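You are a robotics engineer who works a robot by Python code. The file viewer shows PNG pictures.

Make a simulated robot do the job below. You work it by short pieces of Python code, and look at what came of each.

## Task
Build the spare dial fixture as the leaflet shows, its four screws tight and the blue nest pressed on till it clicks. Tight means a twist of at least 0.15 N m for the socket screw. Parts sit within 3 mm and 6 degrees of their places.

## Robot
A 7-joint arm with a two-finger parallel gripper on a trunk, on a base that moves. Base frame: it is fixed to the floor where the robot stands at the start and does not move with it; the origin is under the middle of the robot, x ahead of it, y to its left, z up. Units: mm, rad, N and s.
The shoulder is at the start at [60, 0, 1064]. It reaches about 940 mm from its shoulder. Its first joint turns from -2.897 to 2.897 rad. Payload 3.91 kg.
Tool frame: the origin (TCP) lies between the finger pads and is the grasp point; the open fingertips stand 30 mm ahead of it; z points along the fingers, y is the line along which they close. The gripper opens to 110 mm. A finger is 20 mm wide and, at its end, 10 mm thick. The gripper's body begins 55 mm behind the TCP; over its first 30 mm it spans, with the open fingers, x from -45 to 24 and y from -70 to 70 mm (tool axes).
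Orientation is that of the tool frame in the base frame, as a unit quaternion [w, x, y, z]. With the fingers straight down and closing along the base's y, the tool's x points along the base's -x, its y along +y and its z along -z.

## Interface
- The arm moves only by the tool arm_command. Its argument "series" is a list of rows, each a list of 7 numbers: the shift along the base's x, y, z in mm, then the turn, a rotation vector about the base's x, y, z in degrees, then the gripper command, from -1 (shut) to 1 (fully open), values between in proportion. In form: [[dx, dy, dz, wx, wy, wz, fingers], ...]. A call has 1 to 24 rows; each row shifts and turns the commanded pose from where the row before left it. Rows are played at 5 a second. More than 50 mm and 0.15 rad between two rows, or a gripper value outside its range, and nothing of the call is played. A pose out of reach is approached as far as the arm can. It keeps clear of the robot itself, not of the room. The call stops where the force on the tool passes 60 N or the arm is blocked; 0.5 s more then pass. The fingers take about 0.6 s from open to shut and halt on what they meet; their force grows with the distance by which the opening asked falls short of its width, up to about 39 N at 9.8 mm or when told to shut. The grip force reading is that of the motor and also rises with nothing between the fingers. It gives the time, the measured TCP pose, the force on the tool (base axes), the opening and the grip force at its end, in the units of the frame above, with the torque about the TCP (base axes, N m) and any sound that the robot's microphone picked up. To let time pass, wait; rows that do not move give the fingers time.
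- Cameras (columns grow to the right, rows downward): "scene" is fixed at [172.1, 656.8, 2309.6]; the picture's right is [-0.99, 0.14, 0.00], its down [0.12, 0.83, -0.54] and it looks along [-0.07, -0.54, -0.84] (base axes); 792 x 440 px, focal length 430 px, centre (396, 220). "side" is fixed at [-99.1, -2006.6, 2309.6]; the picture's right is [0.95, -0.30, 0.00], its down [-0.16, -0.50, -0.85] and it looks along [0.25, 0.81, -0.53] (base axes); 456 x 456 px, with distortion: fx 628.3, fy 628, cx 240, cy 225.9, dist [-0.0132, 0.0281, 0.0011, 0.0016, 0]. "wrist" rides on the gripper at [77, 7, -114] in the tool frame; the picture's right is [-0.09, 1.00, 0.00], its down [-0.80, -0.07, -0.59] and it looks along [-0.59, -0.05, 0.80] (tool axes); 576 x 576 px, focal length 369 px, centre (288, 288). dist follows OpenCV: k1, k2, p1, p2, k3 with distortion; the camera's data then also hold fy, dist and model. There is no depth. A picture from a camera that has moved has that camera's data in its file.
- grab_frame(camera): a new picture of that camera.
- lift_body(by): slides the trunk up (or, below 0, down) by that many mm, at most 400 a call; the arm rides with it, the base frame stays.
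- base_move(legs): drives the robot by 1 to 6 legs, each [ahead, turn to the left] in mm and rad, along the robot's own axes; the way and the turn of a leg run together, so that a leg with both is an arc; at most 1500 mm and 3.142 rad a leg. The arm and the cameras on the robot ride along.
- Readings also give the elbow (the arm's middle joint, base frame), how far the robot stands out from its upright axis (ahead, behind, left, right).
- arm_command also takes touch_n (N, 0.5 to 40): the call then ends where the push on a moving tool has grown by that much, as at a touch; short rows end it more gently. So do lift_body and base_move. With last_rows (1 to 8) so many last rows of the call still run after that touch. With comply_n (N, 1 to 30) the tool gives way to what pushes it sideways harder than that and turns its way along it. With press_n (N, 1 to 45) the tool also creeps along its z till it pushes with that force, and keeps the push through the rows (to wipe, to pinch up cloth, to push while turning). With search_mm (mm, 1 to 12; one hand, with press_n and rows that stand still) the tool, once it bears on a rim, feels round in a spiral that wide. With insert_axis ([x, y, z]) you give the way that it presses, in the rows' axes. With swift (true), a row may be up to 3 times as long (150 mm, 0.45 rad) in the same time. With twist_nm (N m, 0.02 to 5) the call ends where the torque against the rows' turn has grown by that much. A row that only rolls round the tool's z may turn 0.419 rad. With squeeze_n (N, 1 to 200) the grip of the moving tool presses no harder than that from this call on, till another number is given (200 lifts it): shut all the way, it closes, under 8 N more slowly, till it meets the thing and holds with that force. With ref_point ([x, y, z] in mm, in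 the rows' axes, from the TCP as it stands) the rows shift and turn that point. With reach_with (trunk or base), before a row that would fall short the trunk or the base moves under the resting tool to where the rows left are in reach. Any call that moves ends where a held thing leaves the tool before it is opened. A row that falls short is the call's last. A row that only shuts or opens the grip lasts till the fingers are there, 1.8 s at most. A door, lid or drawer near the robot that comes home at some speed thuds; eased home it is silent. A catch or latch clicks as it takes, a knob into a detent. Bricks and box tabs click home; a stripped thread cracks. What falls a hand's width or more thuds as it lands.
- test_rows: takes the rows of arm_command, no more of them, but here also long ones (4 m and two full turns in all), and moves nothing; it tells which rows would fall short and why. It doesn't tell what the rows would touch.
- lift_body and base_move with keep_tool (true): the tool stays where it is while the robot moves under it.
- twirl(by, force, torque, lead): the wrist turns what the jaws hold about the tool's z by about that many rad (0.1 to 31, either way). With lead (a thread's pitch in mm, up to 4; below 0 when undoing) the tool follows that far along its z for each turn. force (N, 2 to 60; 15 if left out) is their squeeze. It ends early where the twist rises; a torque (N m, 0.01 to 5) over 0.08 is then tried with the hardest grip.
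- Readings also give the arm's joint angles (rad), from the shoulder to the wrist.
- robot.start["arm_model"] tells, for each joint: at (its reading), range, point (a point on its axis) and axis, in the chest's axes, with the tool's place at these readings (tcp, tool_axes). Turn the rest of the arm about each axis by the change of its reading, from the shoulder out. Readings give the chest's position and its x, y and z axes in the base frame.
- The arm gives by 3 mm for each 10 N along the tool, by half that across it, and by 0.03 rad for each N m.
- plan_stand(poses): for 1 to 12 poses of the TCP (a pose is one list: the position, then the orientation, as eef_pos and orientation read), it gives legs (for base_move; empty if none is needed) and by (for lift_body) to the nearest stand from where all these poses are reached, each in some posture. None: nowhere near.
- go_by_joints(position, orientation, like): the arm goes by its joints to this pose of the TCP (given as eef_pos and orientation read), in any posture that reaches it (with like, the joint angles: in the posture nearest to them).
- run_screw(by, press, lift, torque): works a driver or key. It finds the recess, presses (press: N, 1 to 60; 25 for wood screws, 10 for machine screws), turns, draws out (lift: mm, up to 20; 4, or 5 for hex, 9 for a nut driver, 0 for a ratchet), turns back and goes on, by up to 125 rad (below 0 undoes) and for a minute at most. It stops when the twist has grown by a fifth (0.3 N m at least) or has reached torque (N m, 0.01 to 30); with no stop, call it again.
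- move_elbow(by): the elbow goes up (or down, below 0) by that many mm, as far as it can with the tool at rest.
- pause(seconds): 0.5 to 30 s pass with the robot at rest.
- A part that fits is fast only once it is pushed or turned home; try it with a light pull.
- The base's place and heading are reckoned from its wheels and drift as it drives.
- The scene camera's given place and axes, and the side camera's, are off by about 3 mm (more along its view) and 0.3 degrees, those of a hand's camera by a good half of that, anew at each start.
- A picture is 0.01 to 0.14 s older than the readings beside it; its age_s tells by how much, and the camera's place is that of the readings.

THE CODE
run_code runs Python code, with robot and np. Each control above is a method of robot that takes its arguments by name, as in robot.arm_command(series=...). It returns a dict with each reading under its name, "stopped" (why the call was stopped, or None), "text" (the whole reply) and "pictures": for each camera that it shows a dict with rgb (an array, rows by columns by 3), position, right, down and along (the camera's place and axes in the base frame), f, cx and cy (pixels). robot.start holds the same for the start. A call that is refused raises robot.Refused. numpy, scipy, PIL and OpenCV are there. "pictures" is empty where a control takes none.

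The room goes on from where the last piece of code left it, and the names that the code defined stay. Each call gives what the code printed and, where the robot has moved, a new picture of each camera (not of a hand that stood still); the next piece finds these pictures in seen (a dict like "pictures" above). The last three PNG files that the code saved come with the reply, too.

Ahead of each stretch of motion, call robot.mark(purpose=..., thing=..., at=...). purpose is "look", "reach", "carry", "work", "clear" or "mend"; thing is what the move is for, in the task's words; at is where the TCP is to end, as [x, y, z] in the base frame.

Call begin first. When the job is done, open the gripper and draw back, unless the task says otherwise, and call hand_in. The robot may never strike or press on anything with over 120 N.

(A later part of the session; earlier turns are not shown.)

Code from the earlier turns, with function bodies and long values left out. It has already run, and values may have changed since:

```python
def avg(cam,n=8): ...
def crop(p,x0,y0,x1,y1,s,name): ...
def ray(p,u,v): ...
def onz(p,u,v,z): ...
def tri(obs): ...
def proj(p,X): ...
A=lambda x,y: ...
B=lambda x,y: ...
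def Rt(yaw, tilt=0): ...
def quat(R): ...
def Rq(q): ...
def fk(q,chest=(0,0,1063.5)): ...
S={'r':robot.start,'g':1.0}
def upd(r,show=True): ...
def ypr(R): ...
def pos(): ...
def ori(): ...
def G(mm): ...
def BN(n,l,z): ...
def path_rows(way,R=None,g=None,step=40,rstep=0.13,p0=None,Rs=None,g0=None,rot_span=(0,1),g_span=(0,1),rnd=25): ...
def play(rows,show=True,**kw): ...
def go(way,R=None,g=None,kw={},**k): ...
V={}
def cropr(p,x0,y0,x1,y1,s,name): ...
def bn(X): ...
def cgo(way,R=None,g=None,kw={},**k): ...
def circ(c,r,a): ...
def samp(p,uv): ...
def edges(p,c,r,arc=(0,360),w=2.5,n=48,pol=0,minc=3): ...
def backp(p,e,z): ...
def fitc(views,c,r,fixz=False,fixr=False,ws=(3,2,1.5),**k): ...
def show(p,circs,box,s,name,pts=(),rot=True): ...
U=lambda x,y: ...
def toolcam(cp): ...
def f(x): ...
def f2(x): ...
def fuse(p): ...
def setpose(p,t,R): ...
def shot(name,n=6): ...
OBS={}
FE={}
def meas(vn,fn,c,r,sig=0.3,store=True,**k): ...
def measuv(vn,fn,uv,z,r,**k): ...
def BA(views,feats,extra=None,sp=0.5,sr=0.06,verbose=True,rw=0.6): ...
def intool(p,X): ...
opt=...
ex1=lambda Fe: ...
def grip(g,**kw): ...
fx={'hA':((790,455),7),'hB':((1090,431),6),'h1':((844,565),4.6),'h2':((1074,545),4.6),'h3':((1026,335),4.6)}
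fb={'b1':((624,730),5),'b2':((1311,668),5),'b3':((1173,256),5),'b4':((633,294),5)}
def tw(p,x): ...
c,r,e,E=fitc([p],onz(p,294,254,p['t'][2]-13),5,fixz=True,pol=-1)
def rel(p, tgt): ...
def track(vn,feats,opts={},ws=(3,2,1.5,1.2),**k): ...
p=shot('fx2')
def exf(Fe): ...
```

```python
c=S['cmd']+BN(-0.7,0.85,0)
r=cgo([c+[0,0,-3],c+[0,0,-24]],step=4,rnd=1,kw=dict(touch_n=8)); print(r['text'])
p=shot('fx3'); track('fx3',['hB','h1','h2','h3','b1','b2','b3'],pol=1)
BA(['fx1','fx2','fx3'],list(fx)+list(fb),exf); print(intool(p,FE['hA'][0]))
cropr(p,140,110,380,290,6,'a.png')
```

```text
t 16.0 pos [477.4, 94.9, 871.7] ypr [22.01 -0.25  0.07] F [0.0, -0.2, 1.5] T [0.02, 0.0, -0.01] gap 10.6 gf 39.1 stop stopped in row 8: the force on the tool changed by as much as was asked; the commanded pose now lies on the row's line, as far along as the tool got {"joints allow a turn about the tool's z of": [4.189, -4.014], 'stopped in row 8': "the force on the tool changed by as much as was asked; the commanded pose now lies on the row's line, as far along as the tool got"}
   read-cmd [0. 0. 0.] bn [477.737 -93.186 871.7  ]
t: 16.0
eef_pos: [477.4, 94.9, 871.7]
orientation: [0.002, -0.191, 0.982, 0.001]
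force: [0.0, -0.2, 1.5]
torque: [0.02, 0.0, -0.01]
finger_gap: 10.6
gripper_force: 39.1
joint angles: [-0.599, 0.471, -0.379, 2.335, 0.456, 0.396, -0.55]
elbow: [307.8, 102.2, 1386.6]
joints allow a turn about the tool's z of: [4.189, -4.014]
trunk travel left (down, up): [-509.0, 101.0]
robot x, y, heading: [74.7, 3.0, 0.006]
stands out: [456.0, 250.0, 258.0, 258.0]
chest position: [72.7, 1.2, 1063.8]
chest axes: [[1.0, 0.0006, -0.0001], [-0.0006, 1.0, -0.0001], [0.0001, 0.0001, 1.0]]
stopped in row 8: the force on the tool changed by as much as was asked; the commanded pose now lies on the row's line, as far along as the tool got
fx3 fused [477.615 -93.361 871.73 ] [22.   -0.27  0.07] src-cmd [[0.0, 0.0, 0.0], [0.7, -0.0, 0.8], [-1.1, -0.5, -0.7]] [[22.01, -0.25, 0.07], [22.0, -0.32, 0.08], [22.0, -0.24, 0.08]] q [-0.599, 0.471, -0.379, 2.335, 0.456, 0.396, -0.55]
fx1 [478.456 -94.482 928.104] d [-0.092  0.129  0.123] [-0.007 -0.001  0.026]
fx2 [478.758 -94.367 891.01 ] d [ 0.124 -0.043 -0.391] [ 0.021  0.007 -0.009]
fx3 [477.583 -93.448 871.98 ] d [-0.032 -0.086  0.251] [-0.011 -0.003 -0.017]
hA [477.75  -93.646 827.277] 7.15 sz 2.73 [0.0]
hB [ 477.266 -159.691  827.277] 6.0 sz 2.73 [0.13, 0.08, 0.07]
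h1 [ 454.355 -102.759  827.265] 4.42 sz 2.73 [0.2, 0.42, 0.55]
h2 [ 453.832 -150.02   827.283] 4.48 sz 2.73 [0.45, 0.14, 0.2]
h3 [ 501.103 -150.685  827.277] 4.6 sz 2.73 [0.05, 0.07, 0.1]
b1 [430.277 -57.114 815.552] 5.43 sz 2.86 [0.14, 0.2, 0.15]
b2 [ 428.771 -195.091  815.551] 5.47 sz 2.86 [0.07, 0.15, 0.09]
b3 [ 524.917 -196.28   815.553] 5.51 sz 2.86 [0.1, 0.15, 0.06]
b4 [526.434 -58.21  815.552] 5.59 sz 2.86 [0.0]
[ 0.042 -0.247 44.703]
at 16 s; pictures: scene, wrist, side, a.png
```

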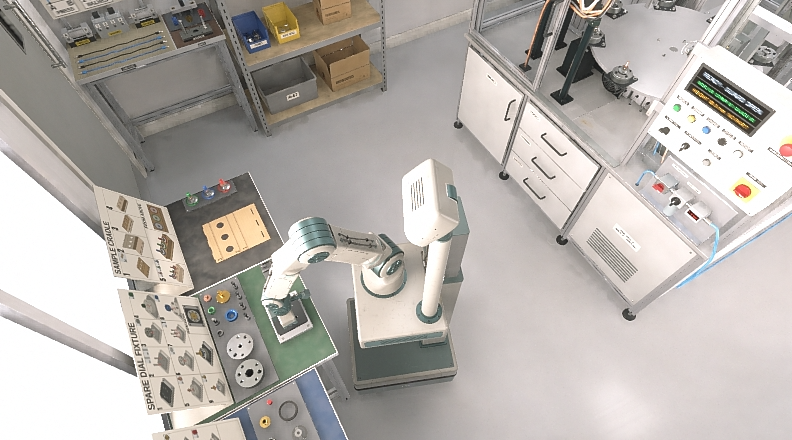

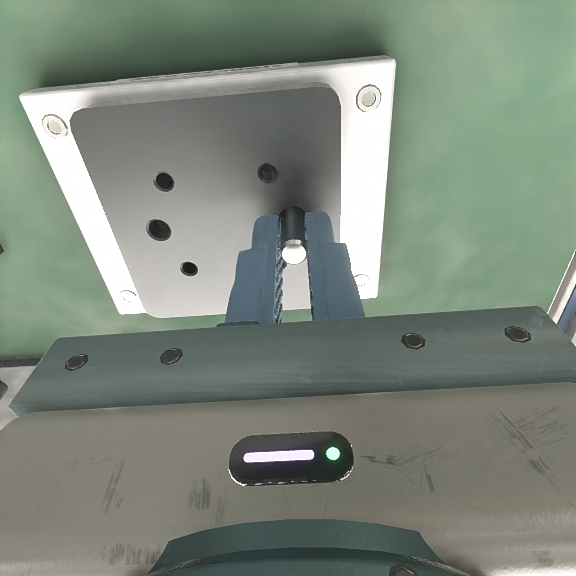

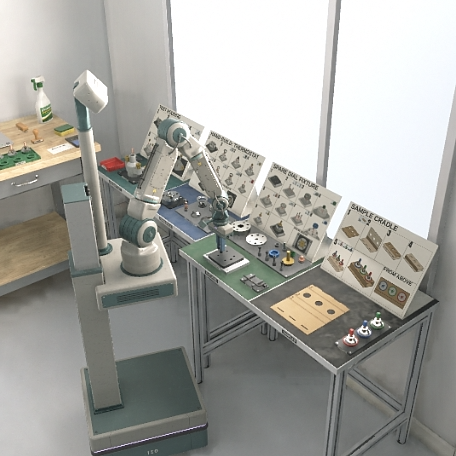

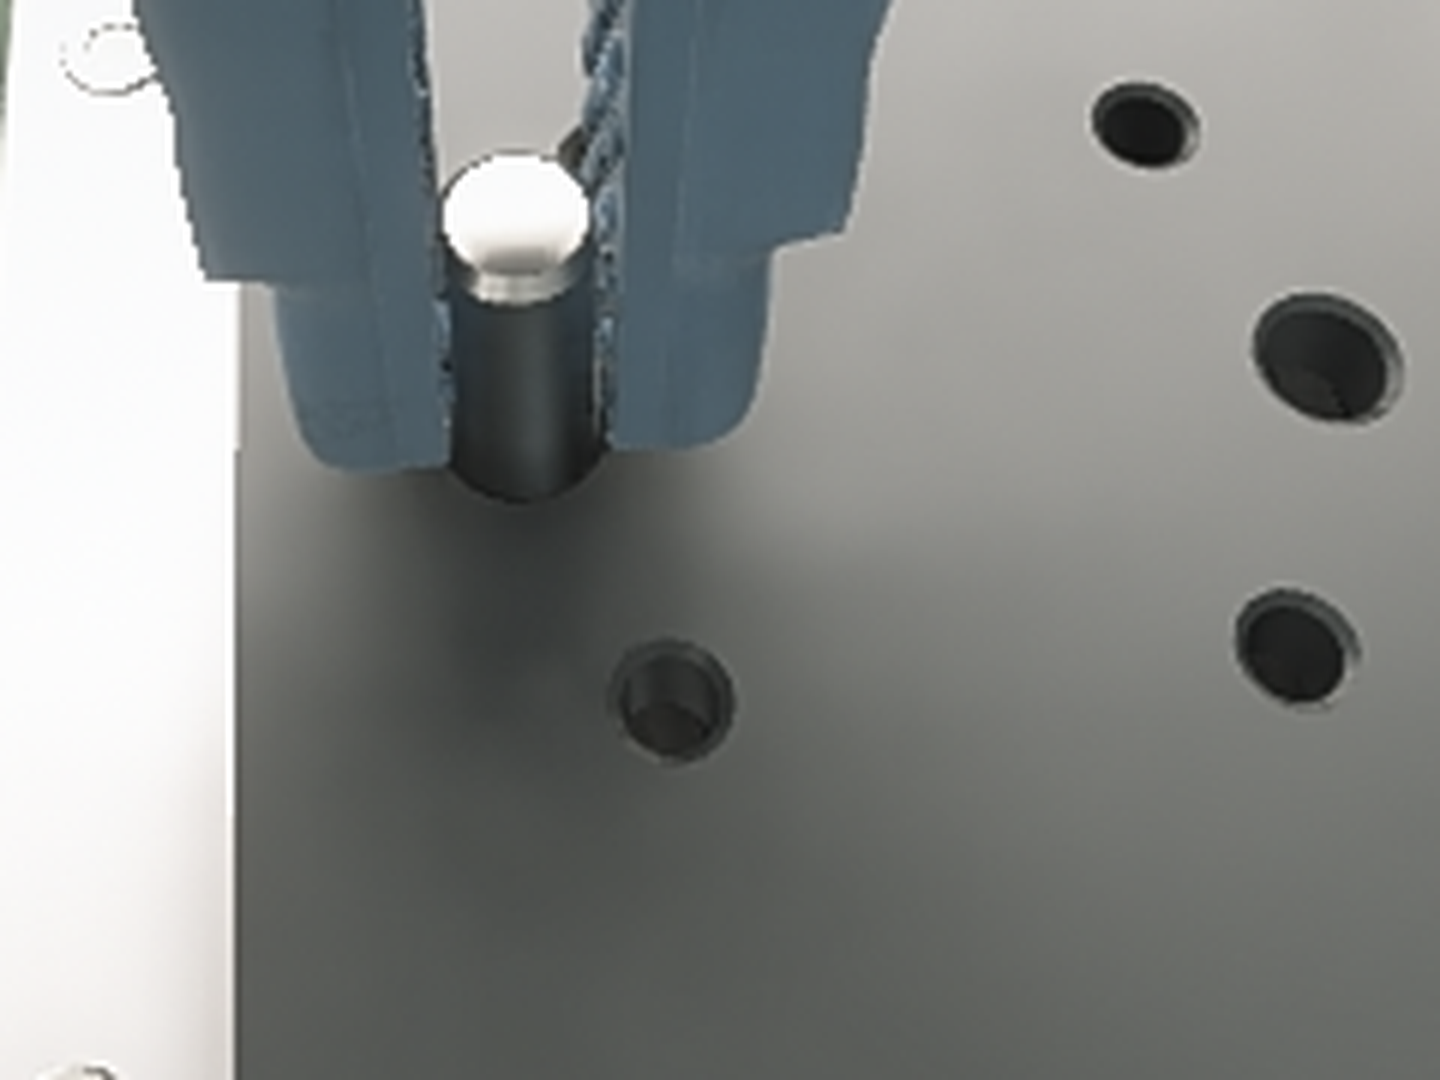

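```python
def sync(p): S['cmd']=p['t'].copy(); p['cmd']=p['t'].copy()
sync(V['fx3']); S['cR']=Rt(22.0,0.05)
robot.mark(purpose='clear',thing='thick dowel pin',at=list(S['cmd']+[0,0,40]))
grip(G(30))
tg=BN(709.6,-234.0,863.5)
robot.mark(purpose='reach',thing='thin dowel pin',at=list(tg))
cgo([S['cmd']+[0,0,52],tg+[0,0,60],tg],Rt(22.0,0),rnd=30)
p=shot('pin2a'); 
track('pin2a',['pin2','blue','bluehole','cv1','cv2'],{k:{a:b for a,b in v.items() if a!='arc'} for k,v in opt.items()})
ex1=lambda Fe:[(Fe[k][0][2]-Fe['cv0'][0][2])/0.5 for k in('cv1','cv2','cv3','cvA','cvB')]+[(Fe['pin1'][0][2]-Fe['pin2'][0][2])/0.3]
TV=['tray1','pin1a','pin1b','pin2a']; BA(TV,list(opt),ex1)
print(intool(p,FE['pin2'][0]))
show(p,[FE[k] for k in opt],(0,0,576,290),2.8,'a.png')
```

```text
t 16.6 pos [477.5, 93.6, 871.4] ypr [22.01 -0.25  0.07] F [1.0, 0.5, -0.2] T [0.01, 0.06, -0.03] gap 30.4 gf 0.1 stop None {'mean force': [0.06, 0.07, 0.26], "joints allow a turn about the tool's z of": [4.189, -4.014]}
t 19.3 pos [745.9, 51.8, 863.3] ypr [22.15 -0.13  0.09] F [-0.9, 0.4, 0.5] T [0.03, -0.01, 0.01] gap 30.4 gf 0.0 stop None {"joints allow a turn about the tool's z of": [4.014, -3.316]}
   read-cmd [ 0.56  -0.708 -0.2  ] bn [ 709.85  -234.867  863.3  ]
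pin2a fused [ 709.825 -235.375  862.912] [22.07 -0.2   0.08] src-cmd [[0.3, -0.9, -0.2], [0.8, -1.4, -0.1], [-0.3, -1.9, -1.4]] [[22.15, -0.13, 0.09], [22.0, -0.26, 0.07], [22.05, -0.21, 0.07]] q [-0.326, 0.956, -0.412, 1.361, 0.431, 0.909, -0.579]
tray1 [ 659.714 -190.339  991.653] d [-0.215 -0.596 -0.053] [-0.004  0.007 -0.032]
pin1a [ 702.992 -190.01   899.714] d [0.52  0.18  0.118] [-0.001 -0.011 -0.018]
pin1b [ 706.111 -189.476  865.511] d [-0.2    0.241 -0.143] [-0.014 -0.001  0.003]
pin2a [ 709.709 -235.277  862.989] d [-0.115  0.098  0.078] [ 0.004 -0.     0.044]
pin1 [ 709.719 -189.575  851.398] 5.05 sz 1.07 [0.1, 0.19, 0.12]
pin2 [ 709.131 -234.656  851.42 ] 4.02 sz 1.04 [0.05, 0.05, 0.02, 0.05]
blue [ 653.32  -232.237  820.935] 21.6 sz 1.24 [0.07, 0.06, 0.04, 0.11]
bluehole [ 653.308 -232.242  810.078] 6.52 sz 1.33 [0.07, 0.06, 0.02, 0.06]
cover [ 662.679 -106.894  823.063] 45.17 sz 1.84 [0.12, 0.19]
cv0 [ 662.542 -106.593  821.069] 7.17 sz 1.04 [0.17, 0.36, 0.31]
cv1 [ 696.477 -109.67   820.681] 4.61 sz 1.06 [0.21, 0.25, 0.29, 0.18]
cv2 [ 659.096 -140.324  821.464] 4.8 sz 1.05 [0.28, 0.78, 0.23, 0.15]
cv3 [665.947 -73.277 821.259] 4.68 sz 1.12 [0.18, 0.3]
cvA [688.379 -85.692 821.269] 6.5 sz 1.11 [0.03, 0.25, 0.17]
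cvB [ 636.846 -127.849  820.935] 5.65 sz 1.11 [0.2, 0.26, 0.07]
bolt [ 727.75  -372.882  808.156] 2.96 sz 1.98 [0.01, 0.02]
[ 0.622  0.604 11.568]
at 19 s; pictures: scene, wrist, side, a.png
```

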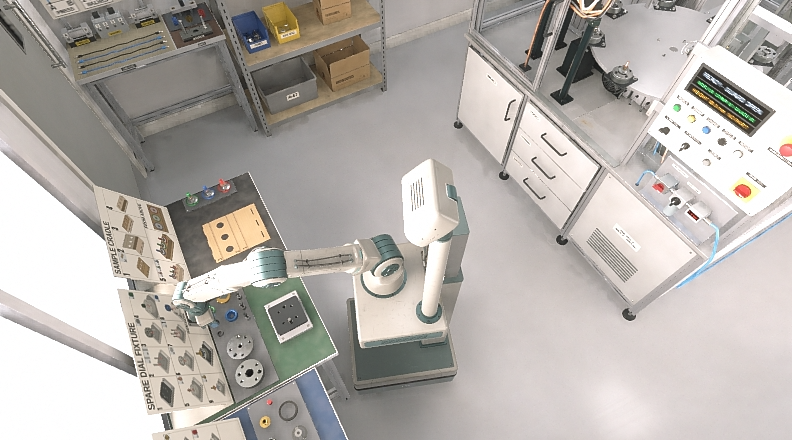

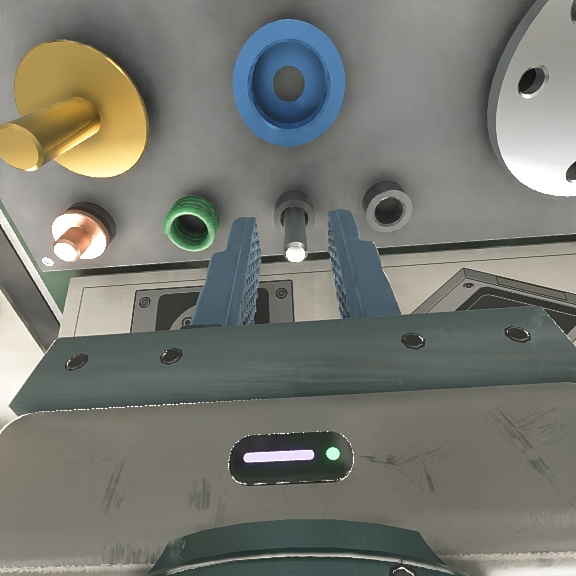

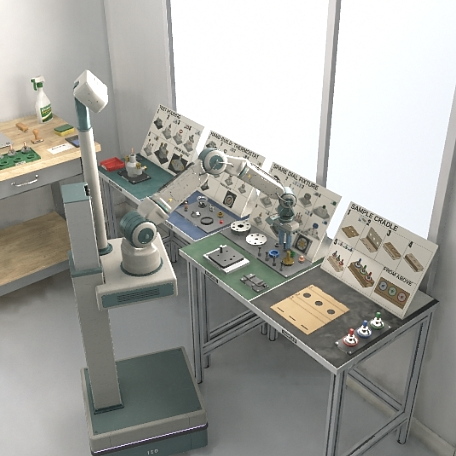

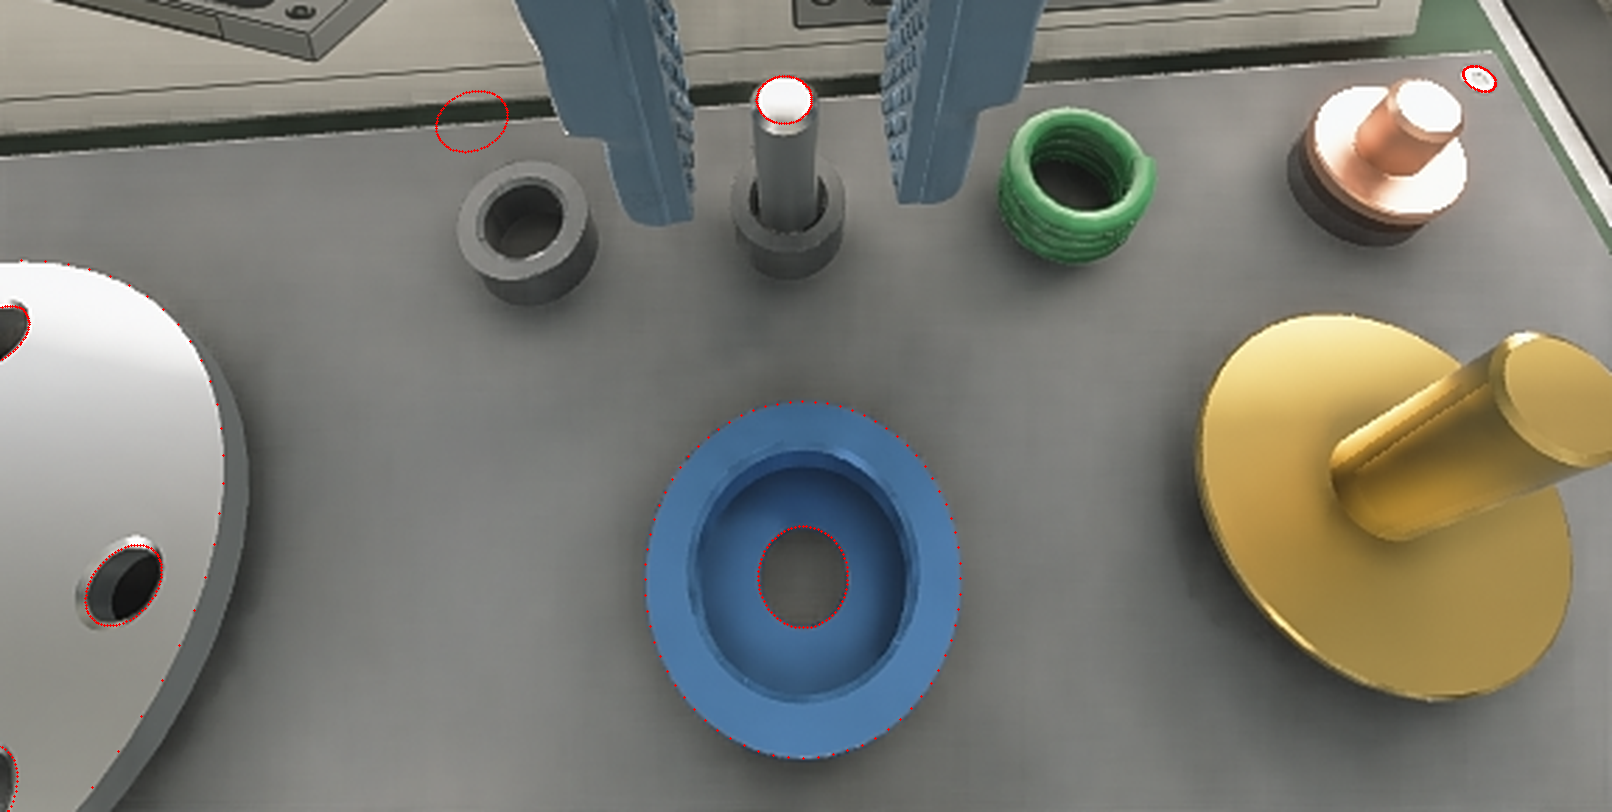

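```python
grip(-1)
tg=BN(477.5,-159.7,889)
robot.mark(purpose='carry',thing='thin dowel pin',at=list(tg-[0,0,18]))
cgo([S['cmd']+[0,0,76],tg+[0,0,46],tg],rnd=32)
p=shot('fx4'); track('fx4',['h1','h2','b1','b2','b4'],pol=1)
def exf(Fe):
    o=[(Fe[k][0][2]-Fe['hB'][0][2])/0.2 for k in('hA','h1','h2','h3','h4') if k in Fe]
    return o+[(Fe[k][0][2]-Fe['b1'][0][2])/0.1 for k in('b2','b3','b4')]+[(Fe['hB'][0][2]-827.5)/1.0]
FV=['fx1','fx2','fx3','fx4']; FF=list(fx)+list(fb)
BA(FV,FF,exf); print(intool(p,FE['hB'][0]))
c,r,e,E=fitc([p],tw(p,[0.6,0,11.6]),4,fixz=True,pol=-1); print(intool(p,c),r)
show(p,[FE[k] for k in FF]+[(c,r),(tw(p,[0.6,0,54.6]),5)],(0,0,576,330),2.8,'a.png')
```

```text
t 19.8 pos [745.9, 52.0, 863.2] ypr [22.15 -0.13  0.09] F [0.7, 0.6, -0.2] T [0.03, -0.04, 0.0] gap 8.3 gf 39.7 stop None {'mean force': [-0.34, 0.51, 0.1], "joints allow a turn about the tool's z of": [4.014, -3.316]}
t 22.3 pos [502.6, 30.2, 888.8] ypr [22.15 -0.13  0.09] F [0.1, 0.6, -1.1] T [0.0, 0.0, 0.01] gap 8.3 gf 38.6 stop None {"joints allow a turn about the tool's z of": [4.363, -3.84]}
   read-cmd [ 0.202 -3.062 -0.2  ] bn [ 476.526 -162.61   888.8  ]
fx4 fused [ 476.589 -162.162  888.682] [22.09 -0.18  0.08] src-cmd [[-1.0, -2.9, -0.2], [-0.5, -2.1, -0.1], [-1.2, -2.4, -0.6]] [[22.15, -0.13, 0.09], [22.02, -0.19, 0.06], [22.1, -0.2, 0.1]] q [-0.438, 0.45, -0.41, 2.288, 0.401, 0.466, -0.681]
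fx1 [478.396 -94.564 928.081] d [-0.152  0.047  0.099] [-0.012  0.002  0.042]
fx2 [478.699 -94.453 890.991] d [ 0.064 -0.13  -0.411] [0.018 0.008 0.   ]
fx3 [477.518 -93.534 871.955] d [-0.097 -0.173  0.225] [-0.015 -0.002 -0.007]
fx4 [ 476.777 -161.895  888.847] d [0.188 0.267 0.165] [ 0.014 -0.001 -0.038]
hA [477.74  -93.739 827.086] 7.16 sz 0.86 [0.0]
hB [ 477.288 -159.848  827.086] 6.01 sz 0.84 [0.14, 0.08, 0.09]
h1 [ 454.381 -102.927  827.005] 4.41 sz 0.86 [0.22, 0.54, 0.45, 0.21]
h2 [ 453.843 -150.138  827.137] 4.47 sz 0.86 [0.52, 0.09, 0.12, 0.21]
h3 [ 501.142 -150.826  827.088] 4.6 sz 0.86 [0.05, 0.07, 0.1]
b1 [430.166 -57.231 815.601] 5.42 sz 0.97 [0.18, 0.17, 0.16, 0.18]
b2 [ 428.713 -195.159  815.599] 5.46 sz 0.97 [0.08, 0.14, 0.11, 0.03]
b3 [ 524.827 -196.323  815.602] 5.51 sz 0.97 [0.09, 0.15, 0.07]
b4 [526.227 -58.242 815.605] 5.53 sz 0.97 [0.14, 0.11]
[-0.307  1.944 61.766]
[ 0.623 -0.052 11.6  ] 3.902776751532076
at 22 s; pictures: scene, wrist, side, a.png
```

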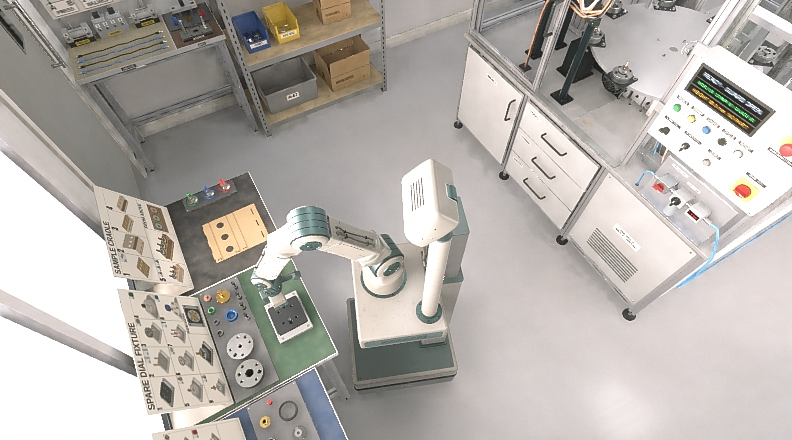

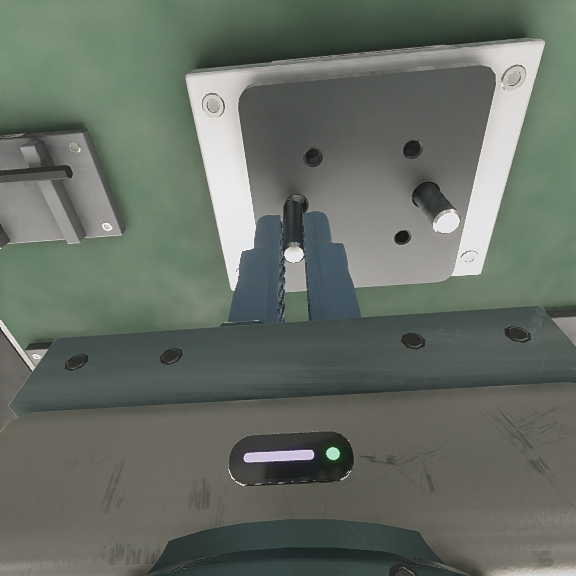

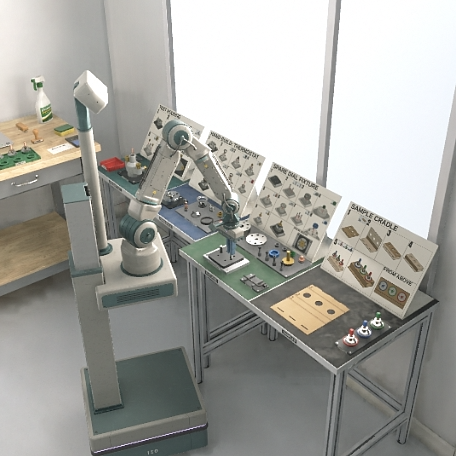

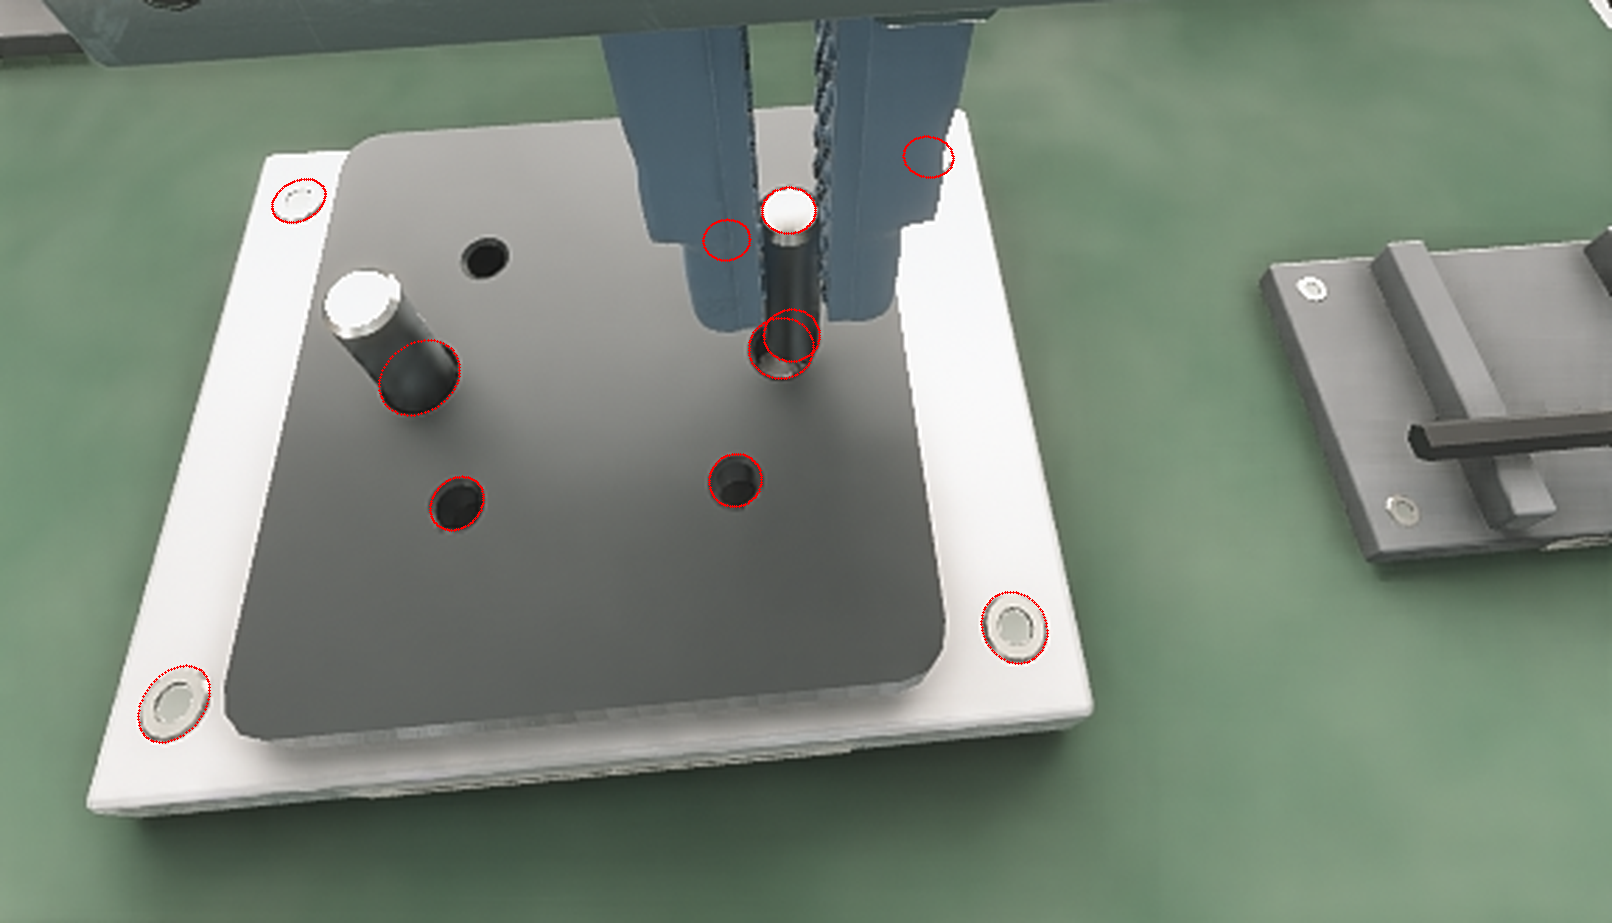

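```python
c=S['cmd']+BN(0.9,2.0,0)
r=cgo([c+[0,0,-2.5],c+[0,0,-22]],step=4,rnd=1,kw=dict(touch_n=8))
p=shot('fx5'); track('fx5',['h1','h2','b1','b2','b4'],pol=1)
FE['h4']=(FE['h1'][0]+FE['h3'][0]-FE['h2'][0],4.5); FF.append('h4'); track('fx4',['h4'],pol=1);track('fx5',['h4'],pol=1)
FV.append('fx5'); BA(FV,FF,exf); print(intool(p,FE['hB'][0]))
```

```text
t 24.4 pos [502.9, 33.5, 870.1] ypr [22.15 -0.13  0.09] F [-0.1, 0.1, 1.2] T [-0.04, -0.03, -0.07] gap 8.3 gf 38.9 stop stopped in row 7: the force on the tool changed by as much as was asked; the commanded pose now lies on the row's line, as far along as the tool got {"joints allow a turn about the tool's z of": [4.363, -3.84], 'stopped in row 7': "the force on the tool changed by as much as was asked; the commanded pose now lies on the row's line, as far along as the tool got"}
   read-cmd [0. 0. 0.] bn [ 478.054 -159.67   870.1  ]
fx5 fused [ 477.619 -159.727  870.82 ] [22.06 -0.16  0.08] src-cmd [[0.0, 0.0, 0.0], [-0.5, -0.2, 2.3], [-0.9, 0.1, -0.1]] [[22.15, -0.13, 0.09], [21.96, -0.15, 0.1], [22.07, -0.19, 0.06]] q [-0.407, 0.492, -0.367, 2.292, 0.436, 0.419, -0.705]
fx1 [478.352 -94.567 928.118] d [-0.196  0.044  0.137] [-0.013  0.001  0.039]
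fx2 [478.661 -94.463 890.966] d [ 0.027 -0.139 -0.436] [ 0.017  0.008 -0.001]
fx3 [477.481 -93.547 871.91 ] d [-0.133 -0.185  0.18 ] [-0.014 -0.001 -0.008]
fx4 [ 476.738 -161.98   888.798] d [0.149 0.181 0.116] [-0.001 -0.008 -0.046]
fx5 [ 477.77  -159.625  870.896] d [0.151 0.102 0.076] [0.016 0.01  0.009]
hA [477.717 -93.745 827.071] 7.16 sz 0.79 [0.0]
hB [ 477.245 -159.855  827.071] 6.01 sz 0.77 [0.12, 0.08, 0.07]
h1 [ 454.329 -102.934  826.99 ] 4.44 sz 0.78 [0.24, 0.53, 0.45, 0.45, 0.18]
h2 [ 453.795 -150.131  827.132] 4.43 sz 0.78 [0.52, 0.1, 0.11, 0.19, 0.26]
h3 [ 501.102 -150.836  827.069] 4.6 sz 0.79 [0.05, 0.07, 0.1]
b1 [430.212 -57.162 815.095] 5.45 sz 0.86 [0.15, 0.17, 0.18, 0.21, 0.14]
b2 [ 428.744 -195.437  815.093] 5.47 sz 0.86 [0.09, 0.13, 0.1, 0.16, 0.19]
b3 [ 525.1   -196.601  815.096] 5.53 sz 0.87 [0.12, 0.15, 0.05]
b4 [526.524 -58.165 815.1  ] 5.53 sz 0.87 [0.11, 0.19, 0.1]
h4 [ 501.575 -103.306  827.069] 4.62 sz 0.79 [0.07, 0.07]
[ 0.641 -0.308 43.823]
at 24 s; pictures: scene, wrist, side
```

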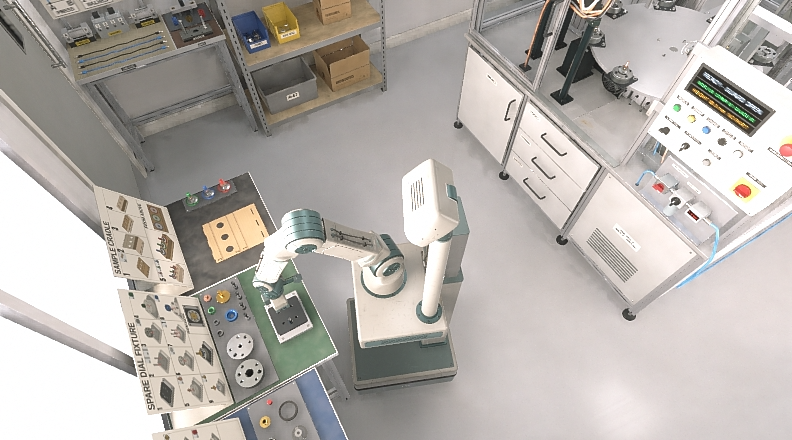

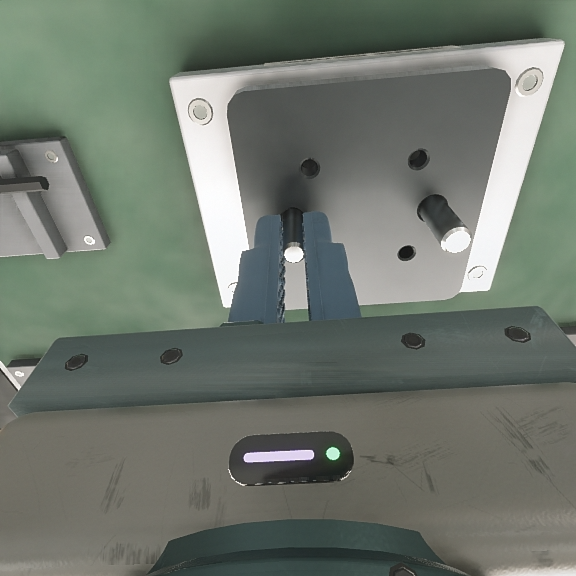

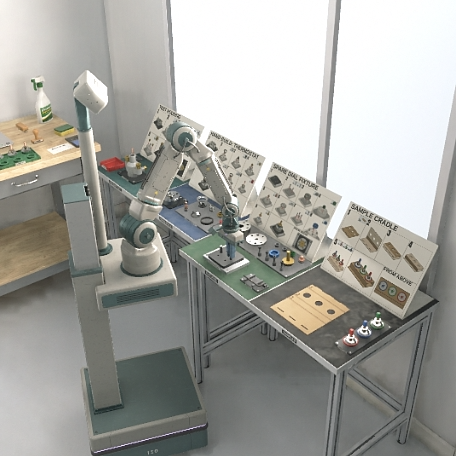

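```python
p=V['tray1']
for k,(u,r) in {'hs1':((171,517),4.6),'hsB':((117,458),5.6),'hs2':((15,466),4.6),'hs3':((42,716),4.6),'hs0':((35,585),13)}.items():
    c,r,e,n=measuv('tray1',k,U(*u),838.5,r,pol=1,ws=(4,2,1.5)); print(k,bn(c),r,e,n)
c,r,e,n=meas('tray1','hs',FE['hs0'][0]+[0,0,1],45,arc=(-130,10),pol=-1,ws=(4,2,1.5)); print(bn(c),r,e,n)
for k in('hs1','hsB','hs2','hs3'):
    d=bn(FE[k][0]-FE['hs0'][0]); print(k,np.hypot(*d[:2]),np.degrees(np.arctan2(d[1],d[0])))
show(p,[FE[k] for k in('hs1','hsB','hs2','hs3','hs0','hs')],(470,40,576,210),6,'a.png')
```

```text
hs1 [676.281 -30.448 838.5  ] 4.467833467461087 0.10255089836648867 48
hsB [693.603 -11.887 838.5  ] 5.28105324050644 0.08710394193330018 48
hs2 [693.663  13.538 838.5  ] 4.3896381565999745 0.08240012875120506 43
hs3 [632.375 -13.178 838.5  ] 4.487848171287963 0.06817755254134195 48
hs0 [662.983   0.23  838.5  ] 13.374483196294534 0.07347712662044081 32
[663.019   0.396 839.5  ] 44.967487055152276 0.06587915591841309 48
hs1 33.43583175218062 -66.56439054366683
hsB 32.930880749343764 -21.588678610277636
hs2 33.442204142208304 23.450274625148417
hs3 33.415054575084945 -156.34415011554162
at 24 s; pictures: a.png
```

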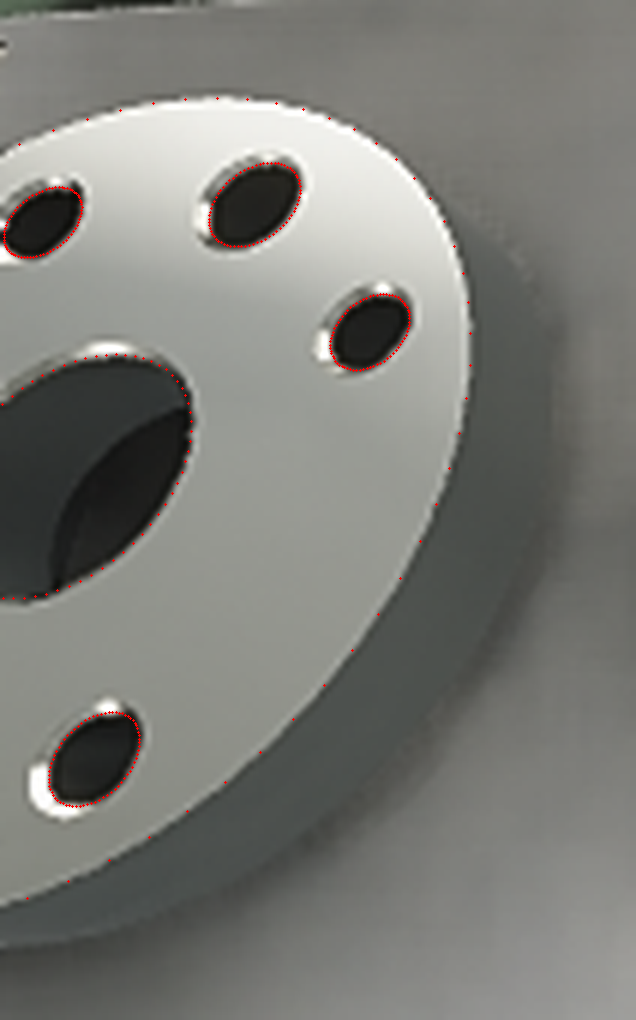

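```python
def sync(p): S['cmd']=p['t'].copy(); p['cmd']=p['t'].copy(); S['cR']=p['Rt'].copy()
sync(V['fx5'])
robot.mark(purpose='clear',thing='thin dowel pin',at=list(S['cmd']+[0,0,40]))
grip(G(30))
tg=BN(663,0.3,851.5)
robot.mark(purpose='reach',thing='housing',at=list(tg))
cgo([S['cmd']+[0,0,52],tg+[0,0,66],tg],Rt(64,0),1.0,rnd=28,rot_span=(0.1,0.8),g_span=(0.1,0.6),rstep=0.148)
p=shot('hs_a')
FE['hsA']=(2*FE['hs0'][0]-FE['hsB'][0],6.3); FE['hs4']=(2*FE['hs0'][0]-FE['hs1'][0],4.45)
HF=['hs0','hs1','hs2','hs3','hs4','hsA','hsB']
track('hs_a',HF,pol=1,ws=(5,3,2,1.5)); track('hs_a',['hs'],pol=-1,arc=(-50,120),ws=(5,3,2,1.5))
ex2=lambda Fe: ex1(Fe)+[(Fe[k][0][2]-Fe['hs0'][0][2])/0.3 for k in HF]
TV.append('hs_a'); TF=list(opt)+HF+['hs']; BA(TV,TF,ex2); print(intool(p,FE['hs0'][0]))
show(p,[FE[k] for k in TF],(0,0,576,330),2.8,'a.png')
```

```text
t 25.0 pos [502.8, 33.6, 870.0] ypr [22.15 -0.13  0.09] F [0.4, -0.8, 0.4] T [0.0, -0.02, -0.02] gap 30.2 gf 0.1 stop None {'mean force': [0.03, -0.15, -0.09], "joints allow a turn about the tool's z of": [4.363, -3.84]}
t 27.5 pos [613.8, 251.7, 851.6] ypr [64.01  0.12 -0.19] F [0.1, 0.0, 1.2] T [-0.01, 0.01, -0.02] gap 109.5 gf 0.0 stop None {"joints allow a turn about the tool's z of": [4.363, -3.142]}
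   read-cmd [0.414 0.053 0.1  ] bn [663.403   0.192 851.6  ]
hs_a fused [663.49   0.32 851.26] [64.03  0.15 -0.14] src-cmd [[0.4, -0.1, 0.1], [-0.0, 0.5, -0.6], [1.1, -0.3, -0.2]] [[64.01, 0.12, -0.19], [64.06, 0.2, -0.08], [64.0, 0.11, -0.16]] q [-0.627, 0.796, -0.202, 1.679, 0.222, 0.691, -0.806]
drop hs1 48 5.419151670927804
drop hsB 48 6.167736056188337
tray1 [ 659.639 -190.315  991.747] d [-0.29  -0.572  0.041] [ 0.     0.011 -0.029]
pin1a [ 702.953 -189.971  899.725] d [0.481 0.219 0.129] [ 0.    -0.01  -0.017]
pin1b [ 706.074 -189.436  865.492] d [-0.236  0.281 -0.162] [-0.013 -0.     0.003]
pin2a [ 709.676 -235.28   862.967] d [-0.148  0.096  0.055] [ 0.003 -0.     0.044]
hs_a [663.662   0.227 851.196] d [ 0.173 -0.093 -0.063] [-0.001 -0.001  0.004]
pin1 [ 709.757 -189.539  851.259] 5.06 sz 1.05 [0.1, 0.19, 0.12]
pin2 [ 709.169 -234.661  851.281] 4.02 sz 1.01 [0.05, 0.05, 0.02, 0.04]
blue [ 653.308 -232.242  820.764] 21.62 sz 1.21 [0.07, 0.06, 0.04, 0.11]
bluehole [ 653.296 -232.246  809.895] 6.53 sz 1.29 [0.07, 0.06, 0.02, 0.05]
cover [ 662.68  -106.771  822.868] 45.22 sz 1.82 [0.12, 0.19]
cv0 [ 662.54  -106.475  820.887] 7.18 sz 0.98 [0.17, 0.36, 0.31]
cv1 [ 696.508 -109.555  820.501] 4.62 sz 1.0 [0.21, 0.25, 0.29, 0.18]
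cv2 [ 659.09  -140.24   821.286] 4.81 sz 1.0 [0.28, 0.78, 0.23, 0.15]
cv3 [665.947 -73.124 821.074] 4.69 sz 1.07 [0.18, 0.3]
cvA [688.402 -85.551 821.085] 6.5 sz 1.06 [0.03, 0.25, 0.17]
cvB [ 636.818 -127.752  820.752] 5.66 sz 1.06 [0.2, 0.26, 0.07]
bolt [ 727.777 -372.961  808.03 ] 2.97 sz 1.96 [0.01, 0.02]
hs0 [663.506   1.296 837.6  ] 14.23 sz 1.19 [0.54, 0.28]
hs1 [676.548 -29.83  837.6  ] 4.48 sz 1.23 [0.0]
hs2 [693.858  14.168 837.61 ] 4.56 sz 1.18 [0.21, 0.13]
hs3 [632.285 -12.647 837.632] 4.75 sz 1.2 [0.33, 0.16]
hs4 [649.882  31.302 837.6  ] 4.59 sz 1.23 [0.0]
hsA [632.533  12.639 837.6  ] 6.46 sz 1.23 [0.0]
hsB [693.935 -11.198 837.6  ] 5.3 sz 1.23 [0.0]
hs [663.163   0.85  839.003] 44.71 sz 1.26 [0.08, 0.06]
[-0.63   0.936 13.592]
at 27 s; pictures: scene, wrist, side, a.png
```

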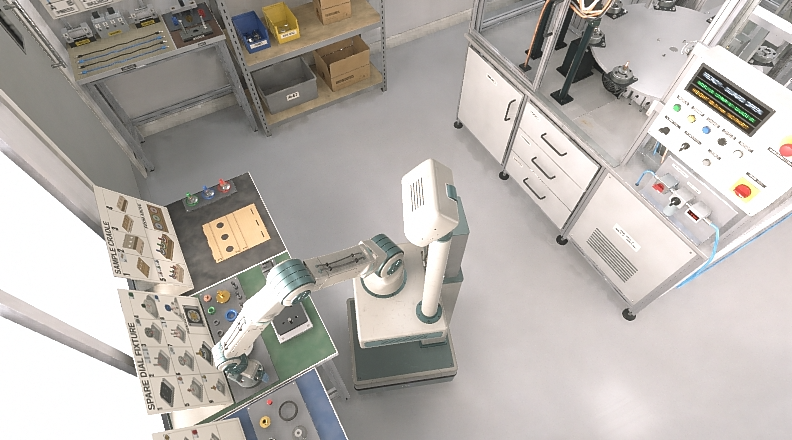

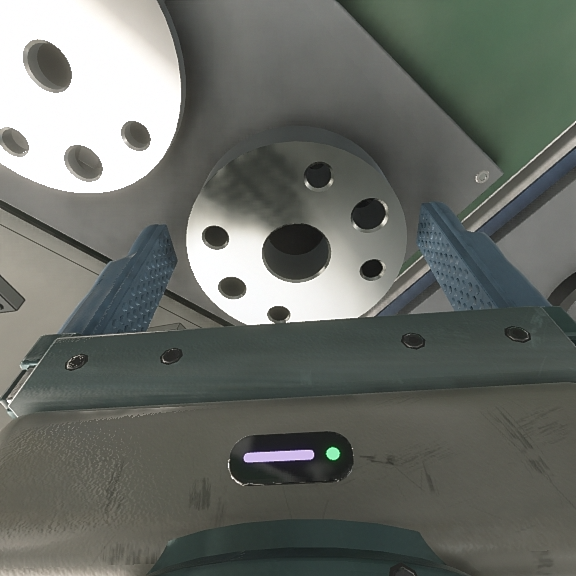

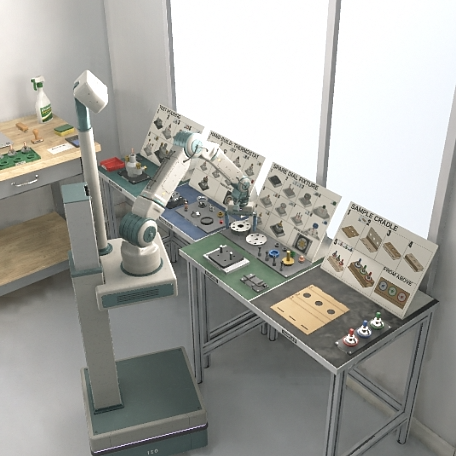

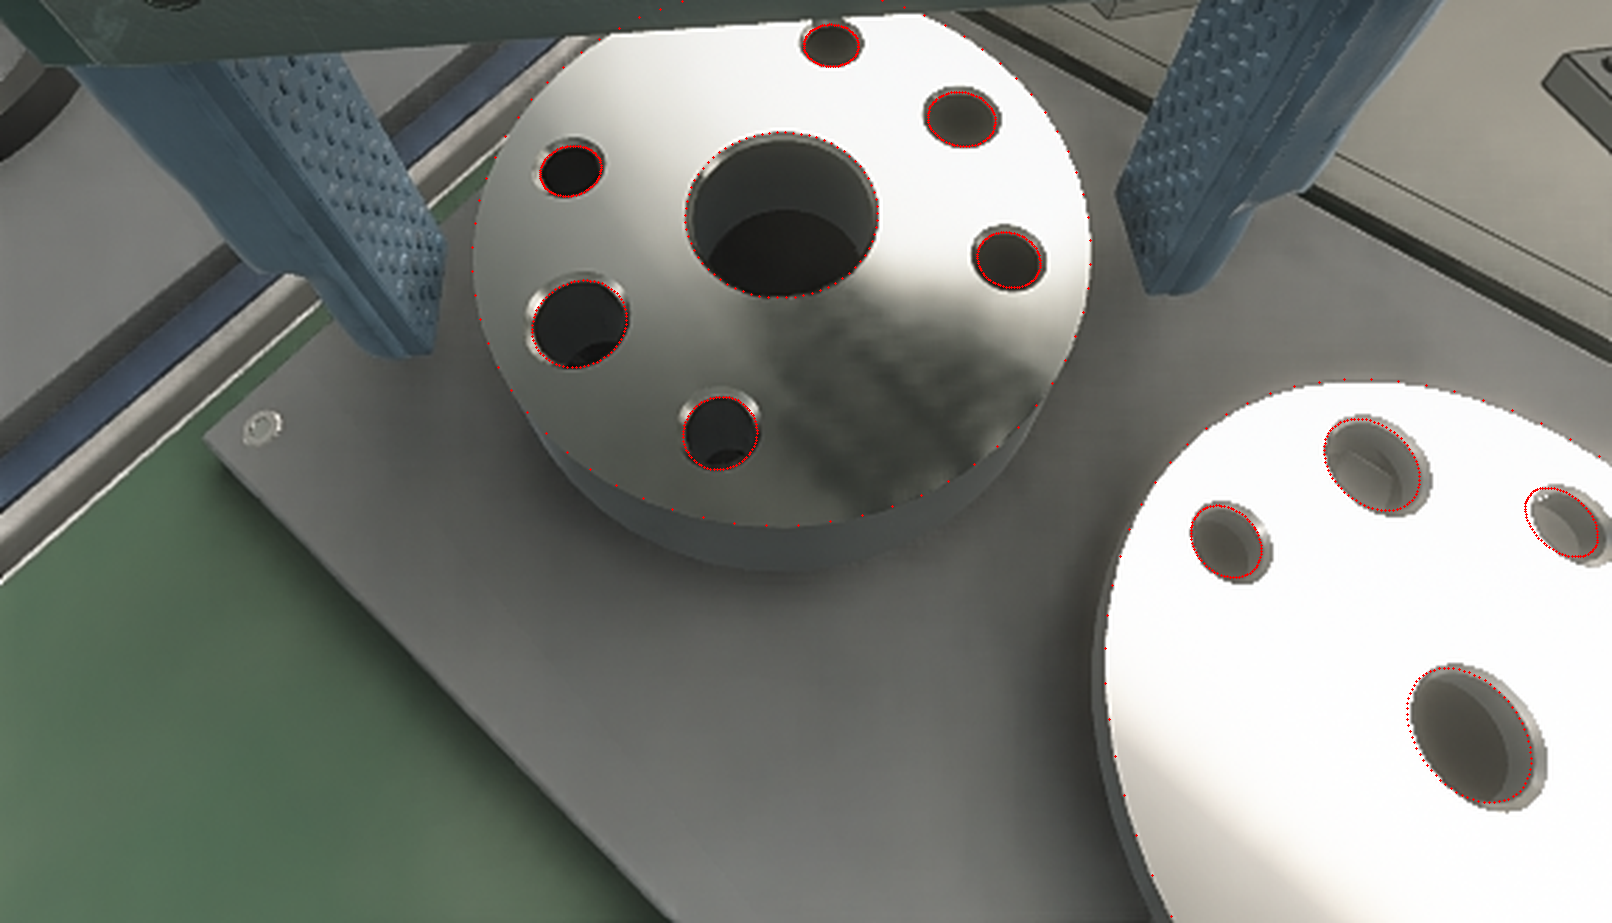

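```python
sync(V['hs_a'])
grip(-1)
p=shot('hs_b')
FC=(FE['hA'][0]+FE['hB'][0])/2
tg=np.r_[FC[:2],902.]
robot.mark(purpose='carry',thing='housing',at=list(np.r_[FC[:2],863.]))
cgo([S['cmd']+[0,0,70],tg+[0,0,22],tg],Rt(64-68.9,0),rnd=30,rot_span=(0.12,0.95),rstep=0.148)
p=shot('hs_c'); 
show(p,[FE[k] for k in FF],(0,0,576,330),2.8,'a.png')
```

```text
t 28.4 pos [613.4, 251.8, 851.4] ypr [64.01  0.16 -0.04] F [-1.3, 1.6, 2.9] T [0.06, -0.23, -0.07] gap 89.3 gf 38.9 stop None {'mean force': [-0.28, 0.67, 0.87], "joints allow a turn about the tool's z of": [4.363, -3.142]}
hs_b fused [662.979   0.912 851.642] [64.07  0.13  0.01] src-cmd [[-0.6, 0.2, 0.2], [-0.9, 0.2, 0.2], [-0.5, 1.7, 0.9]] [[64.01, 0.16, -0.04], [64.04, 0.15, -0.0], [64.14, 0.08, 0.08]] q [-0.625, 0.794, -0.201, 1.681, 0.223, 0.691, -0.808]
t 31.3 pos [489.3, 63.0, 901.4] ypr [-4.59  0.22 -0.12] F [-0.7, -0.1, -9.3] T [0.0, -0.02, 0.01] gap 89.3 gf 39.0 stop None {"joints allow a turn about the tool's z of": [3.84, -4.363]}
   read-cmd [-0.607 -0.699 -0.6  ] bn [ 476.654 -127.216  901.4  ]
hs_c fused [ 476.824 -127.925  901.216] [-4.72  0.16 -0.15] src-cmd [[-0.8, -0.4, -0.6], [-0.1, -2.3, -1.0], [-1.0, -0.7, -0.7]] [[-4.59, 0.22, -0.12], [-4.88, 0.14, -0.18], [-4.69, 0.12, -0.15]] q [-0.637, 0.426, -0.527, 2.309, 0.44, 0.503, -0.157]
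at 31 s; pictures: scene, wrist, side, a.png
```

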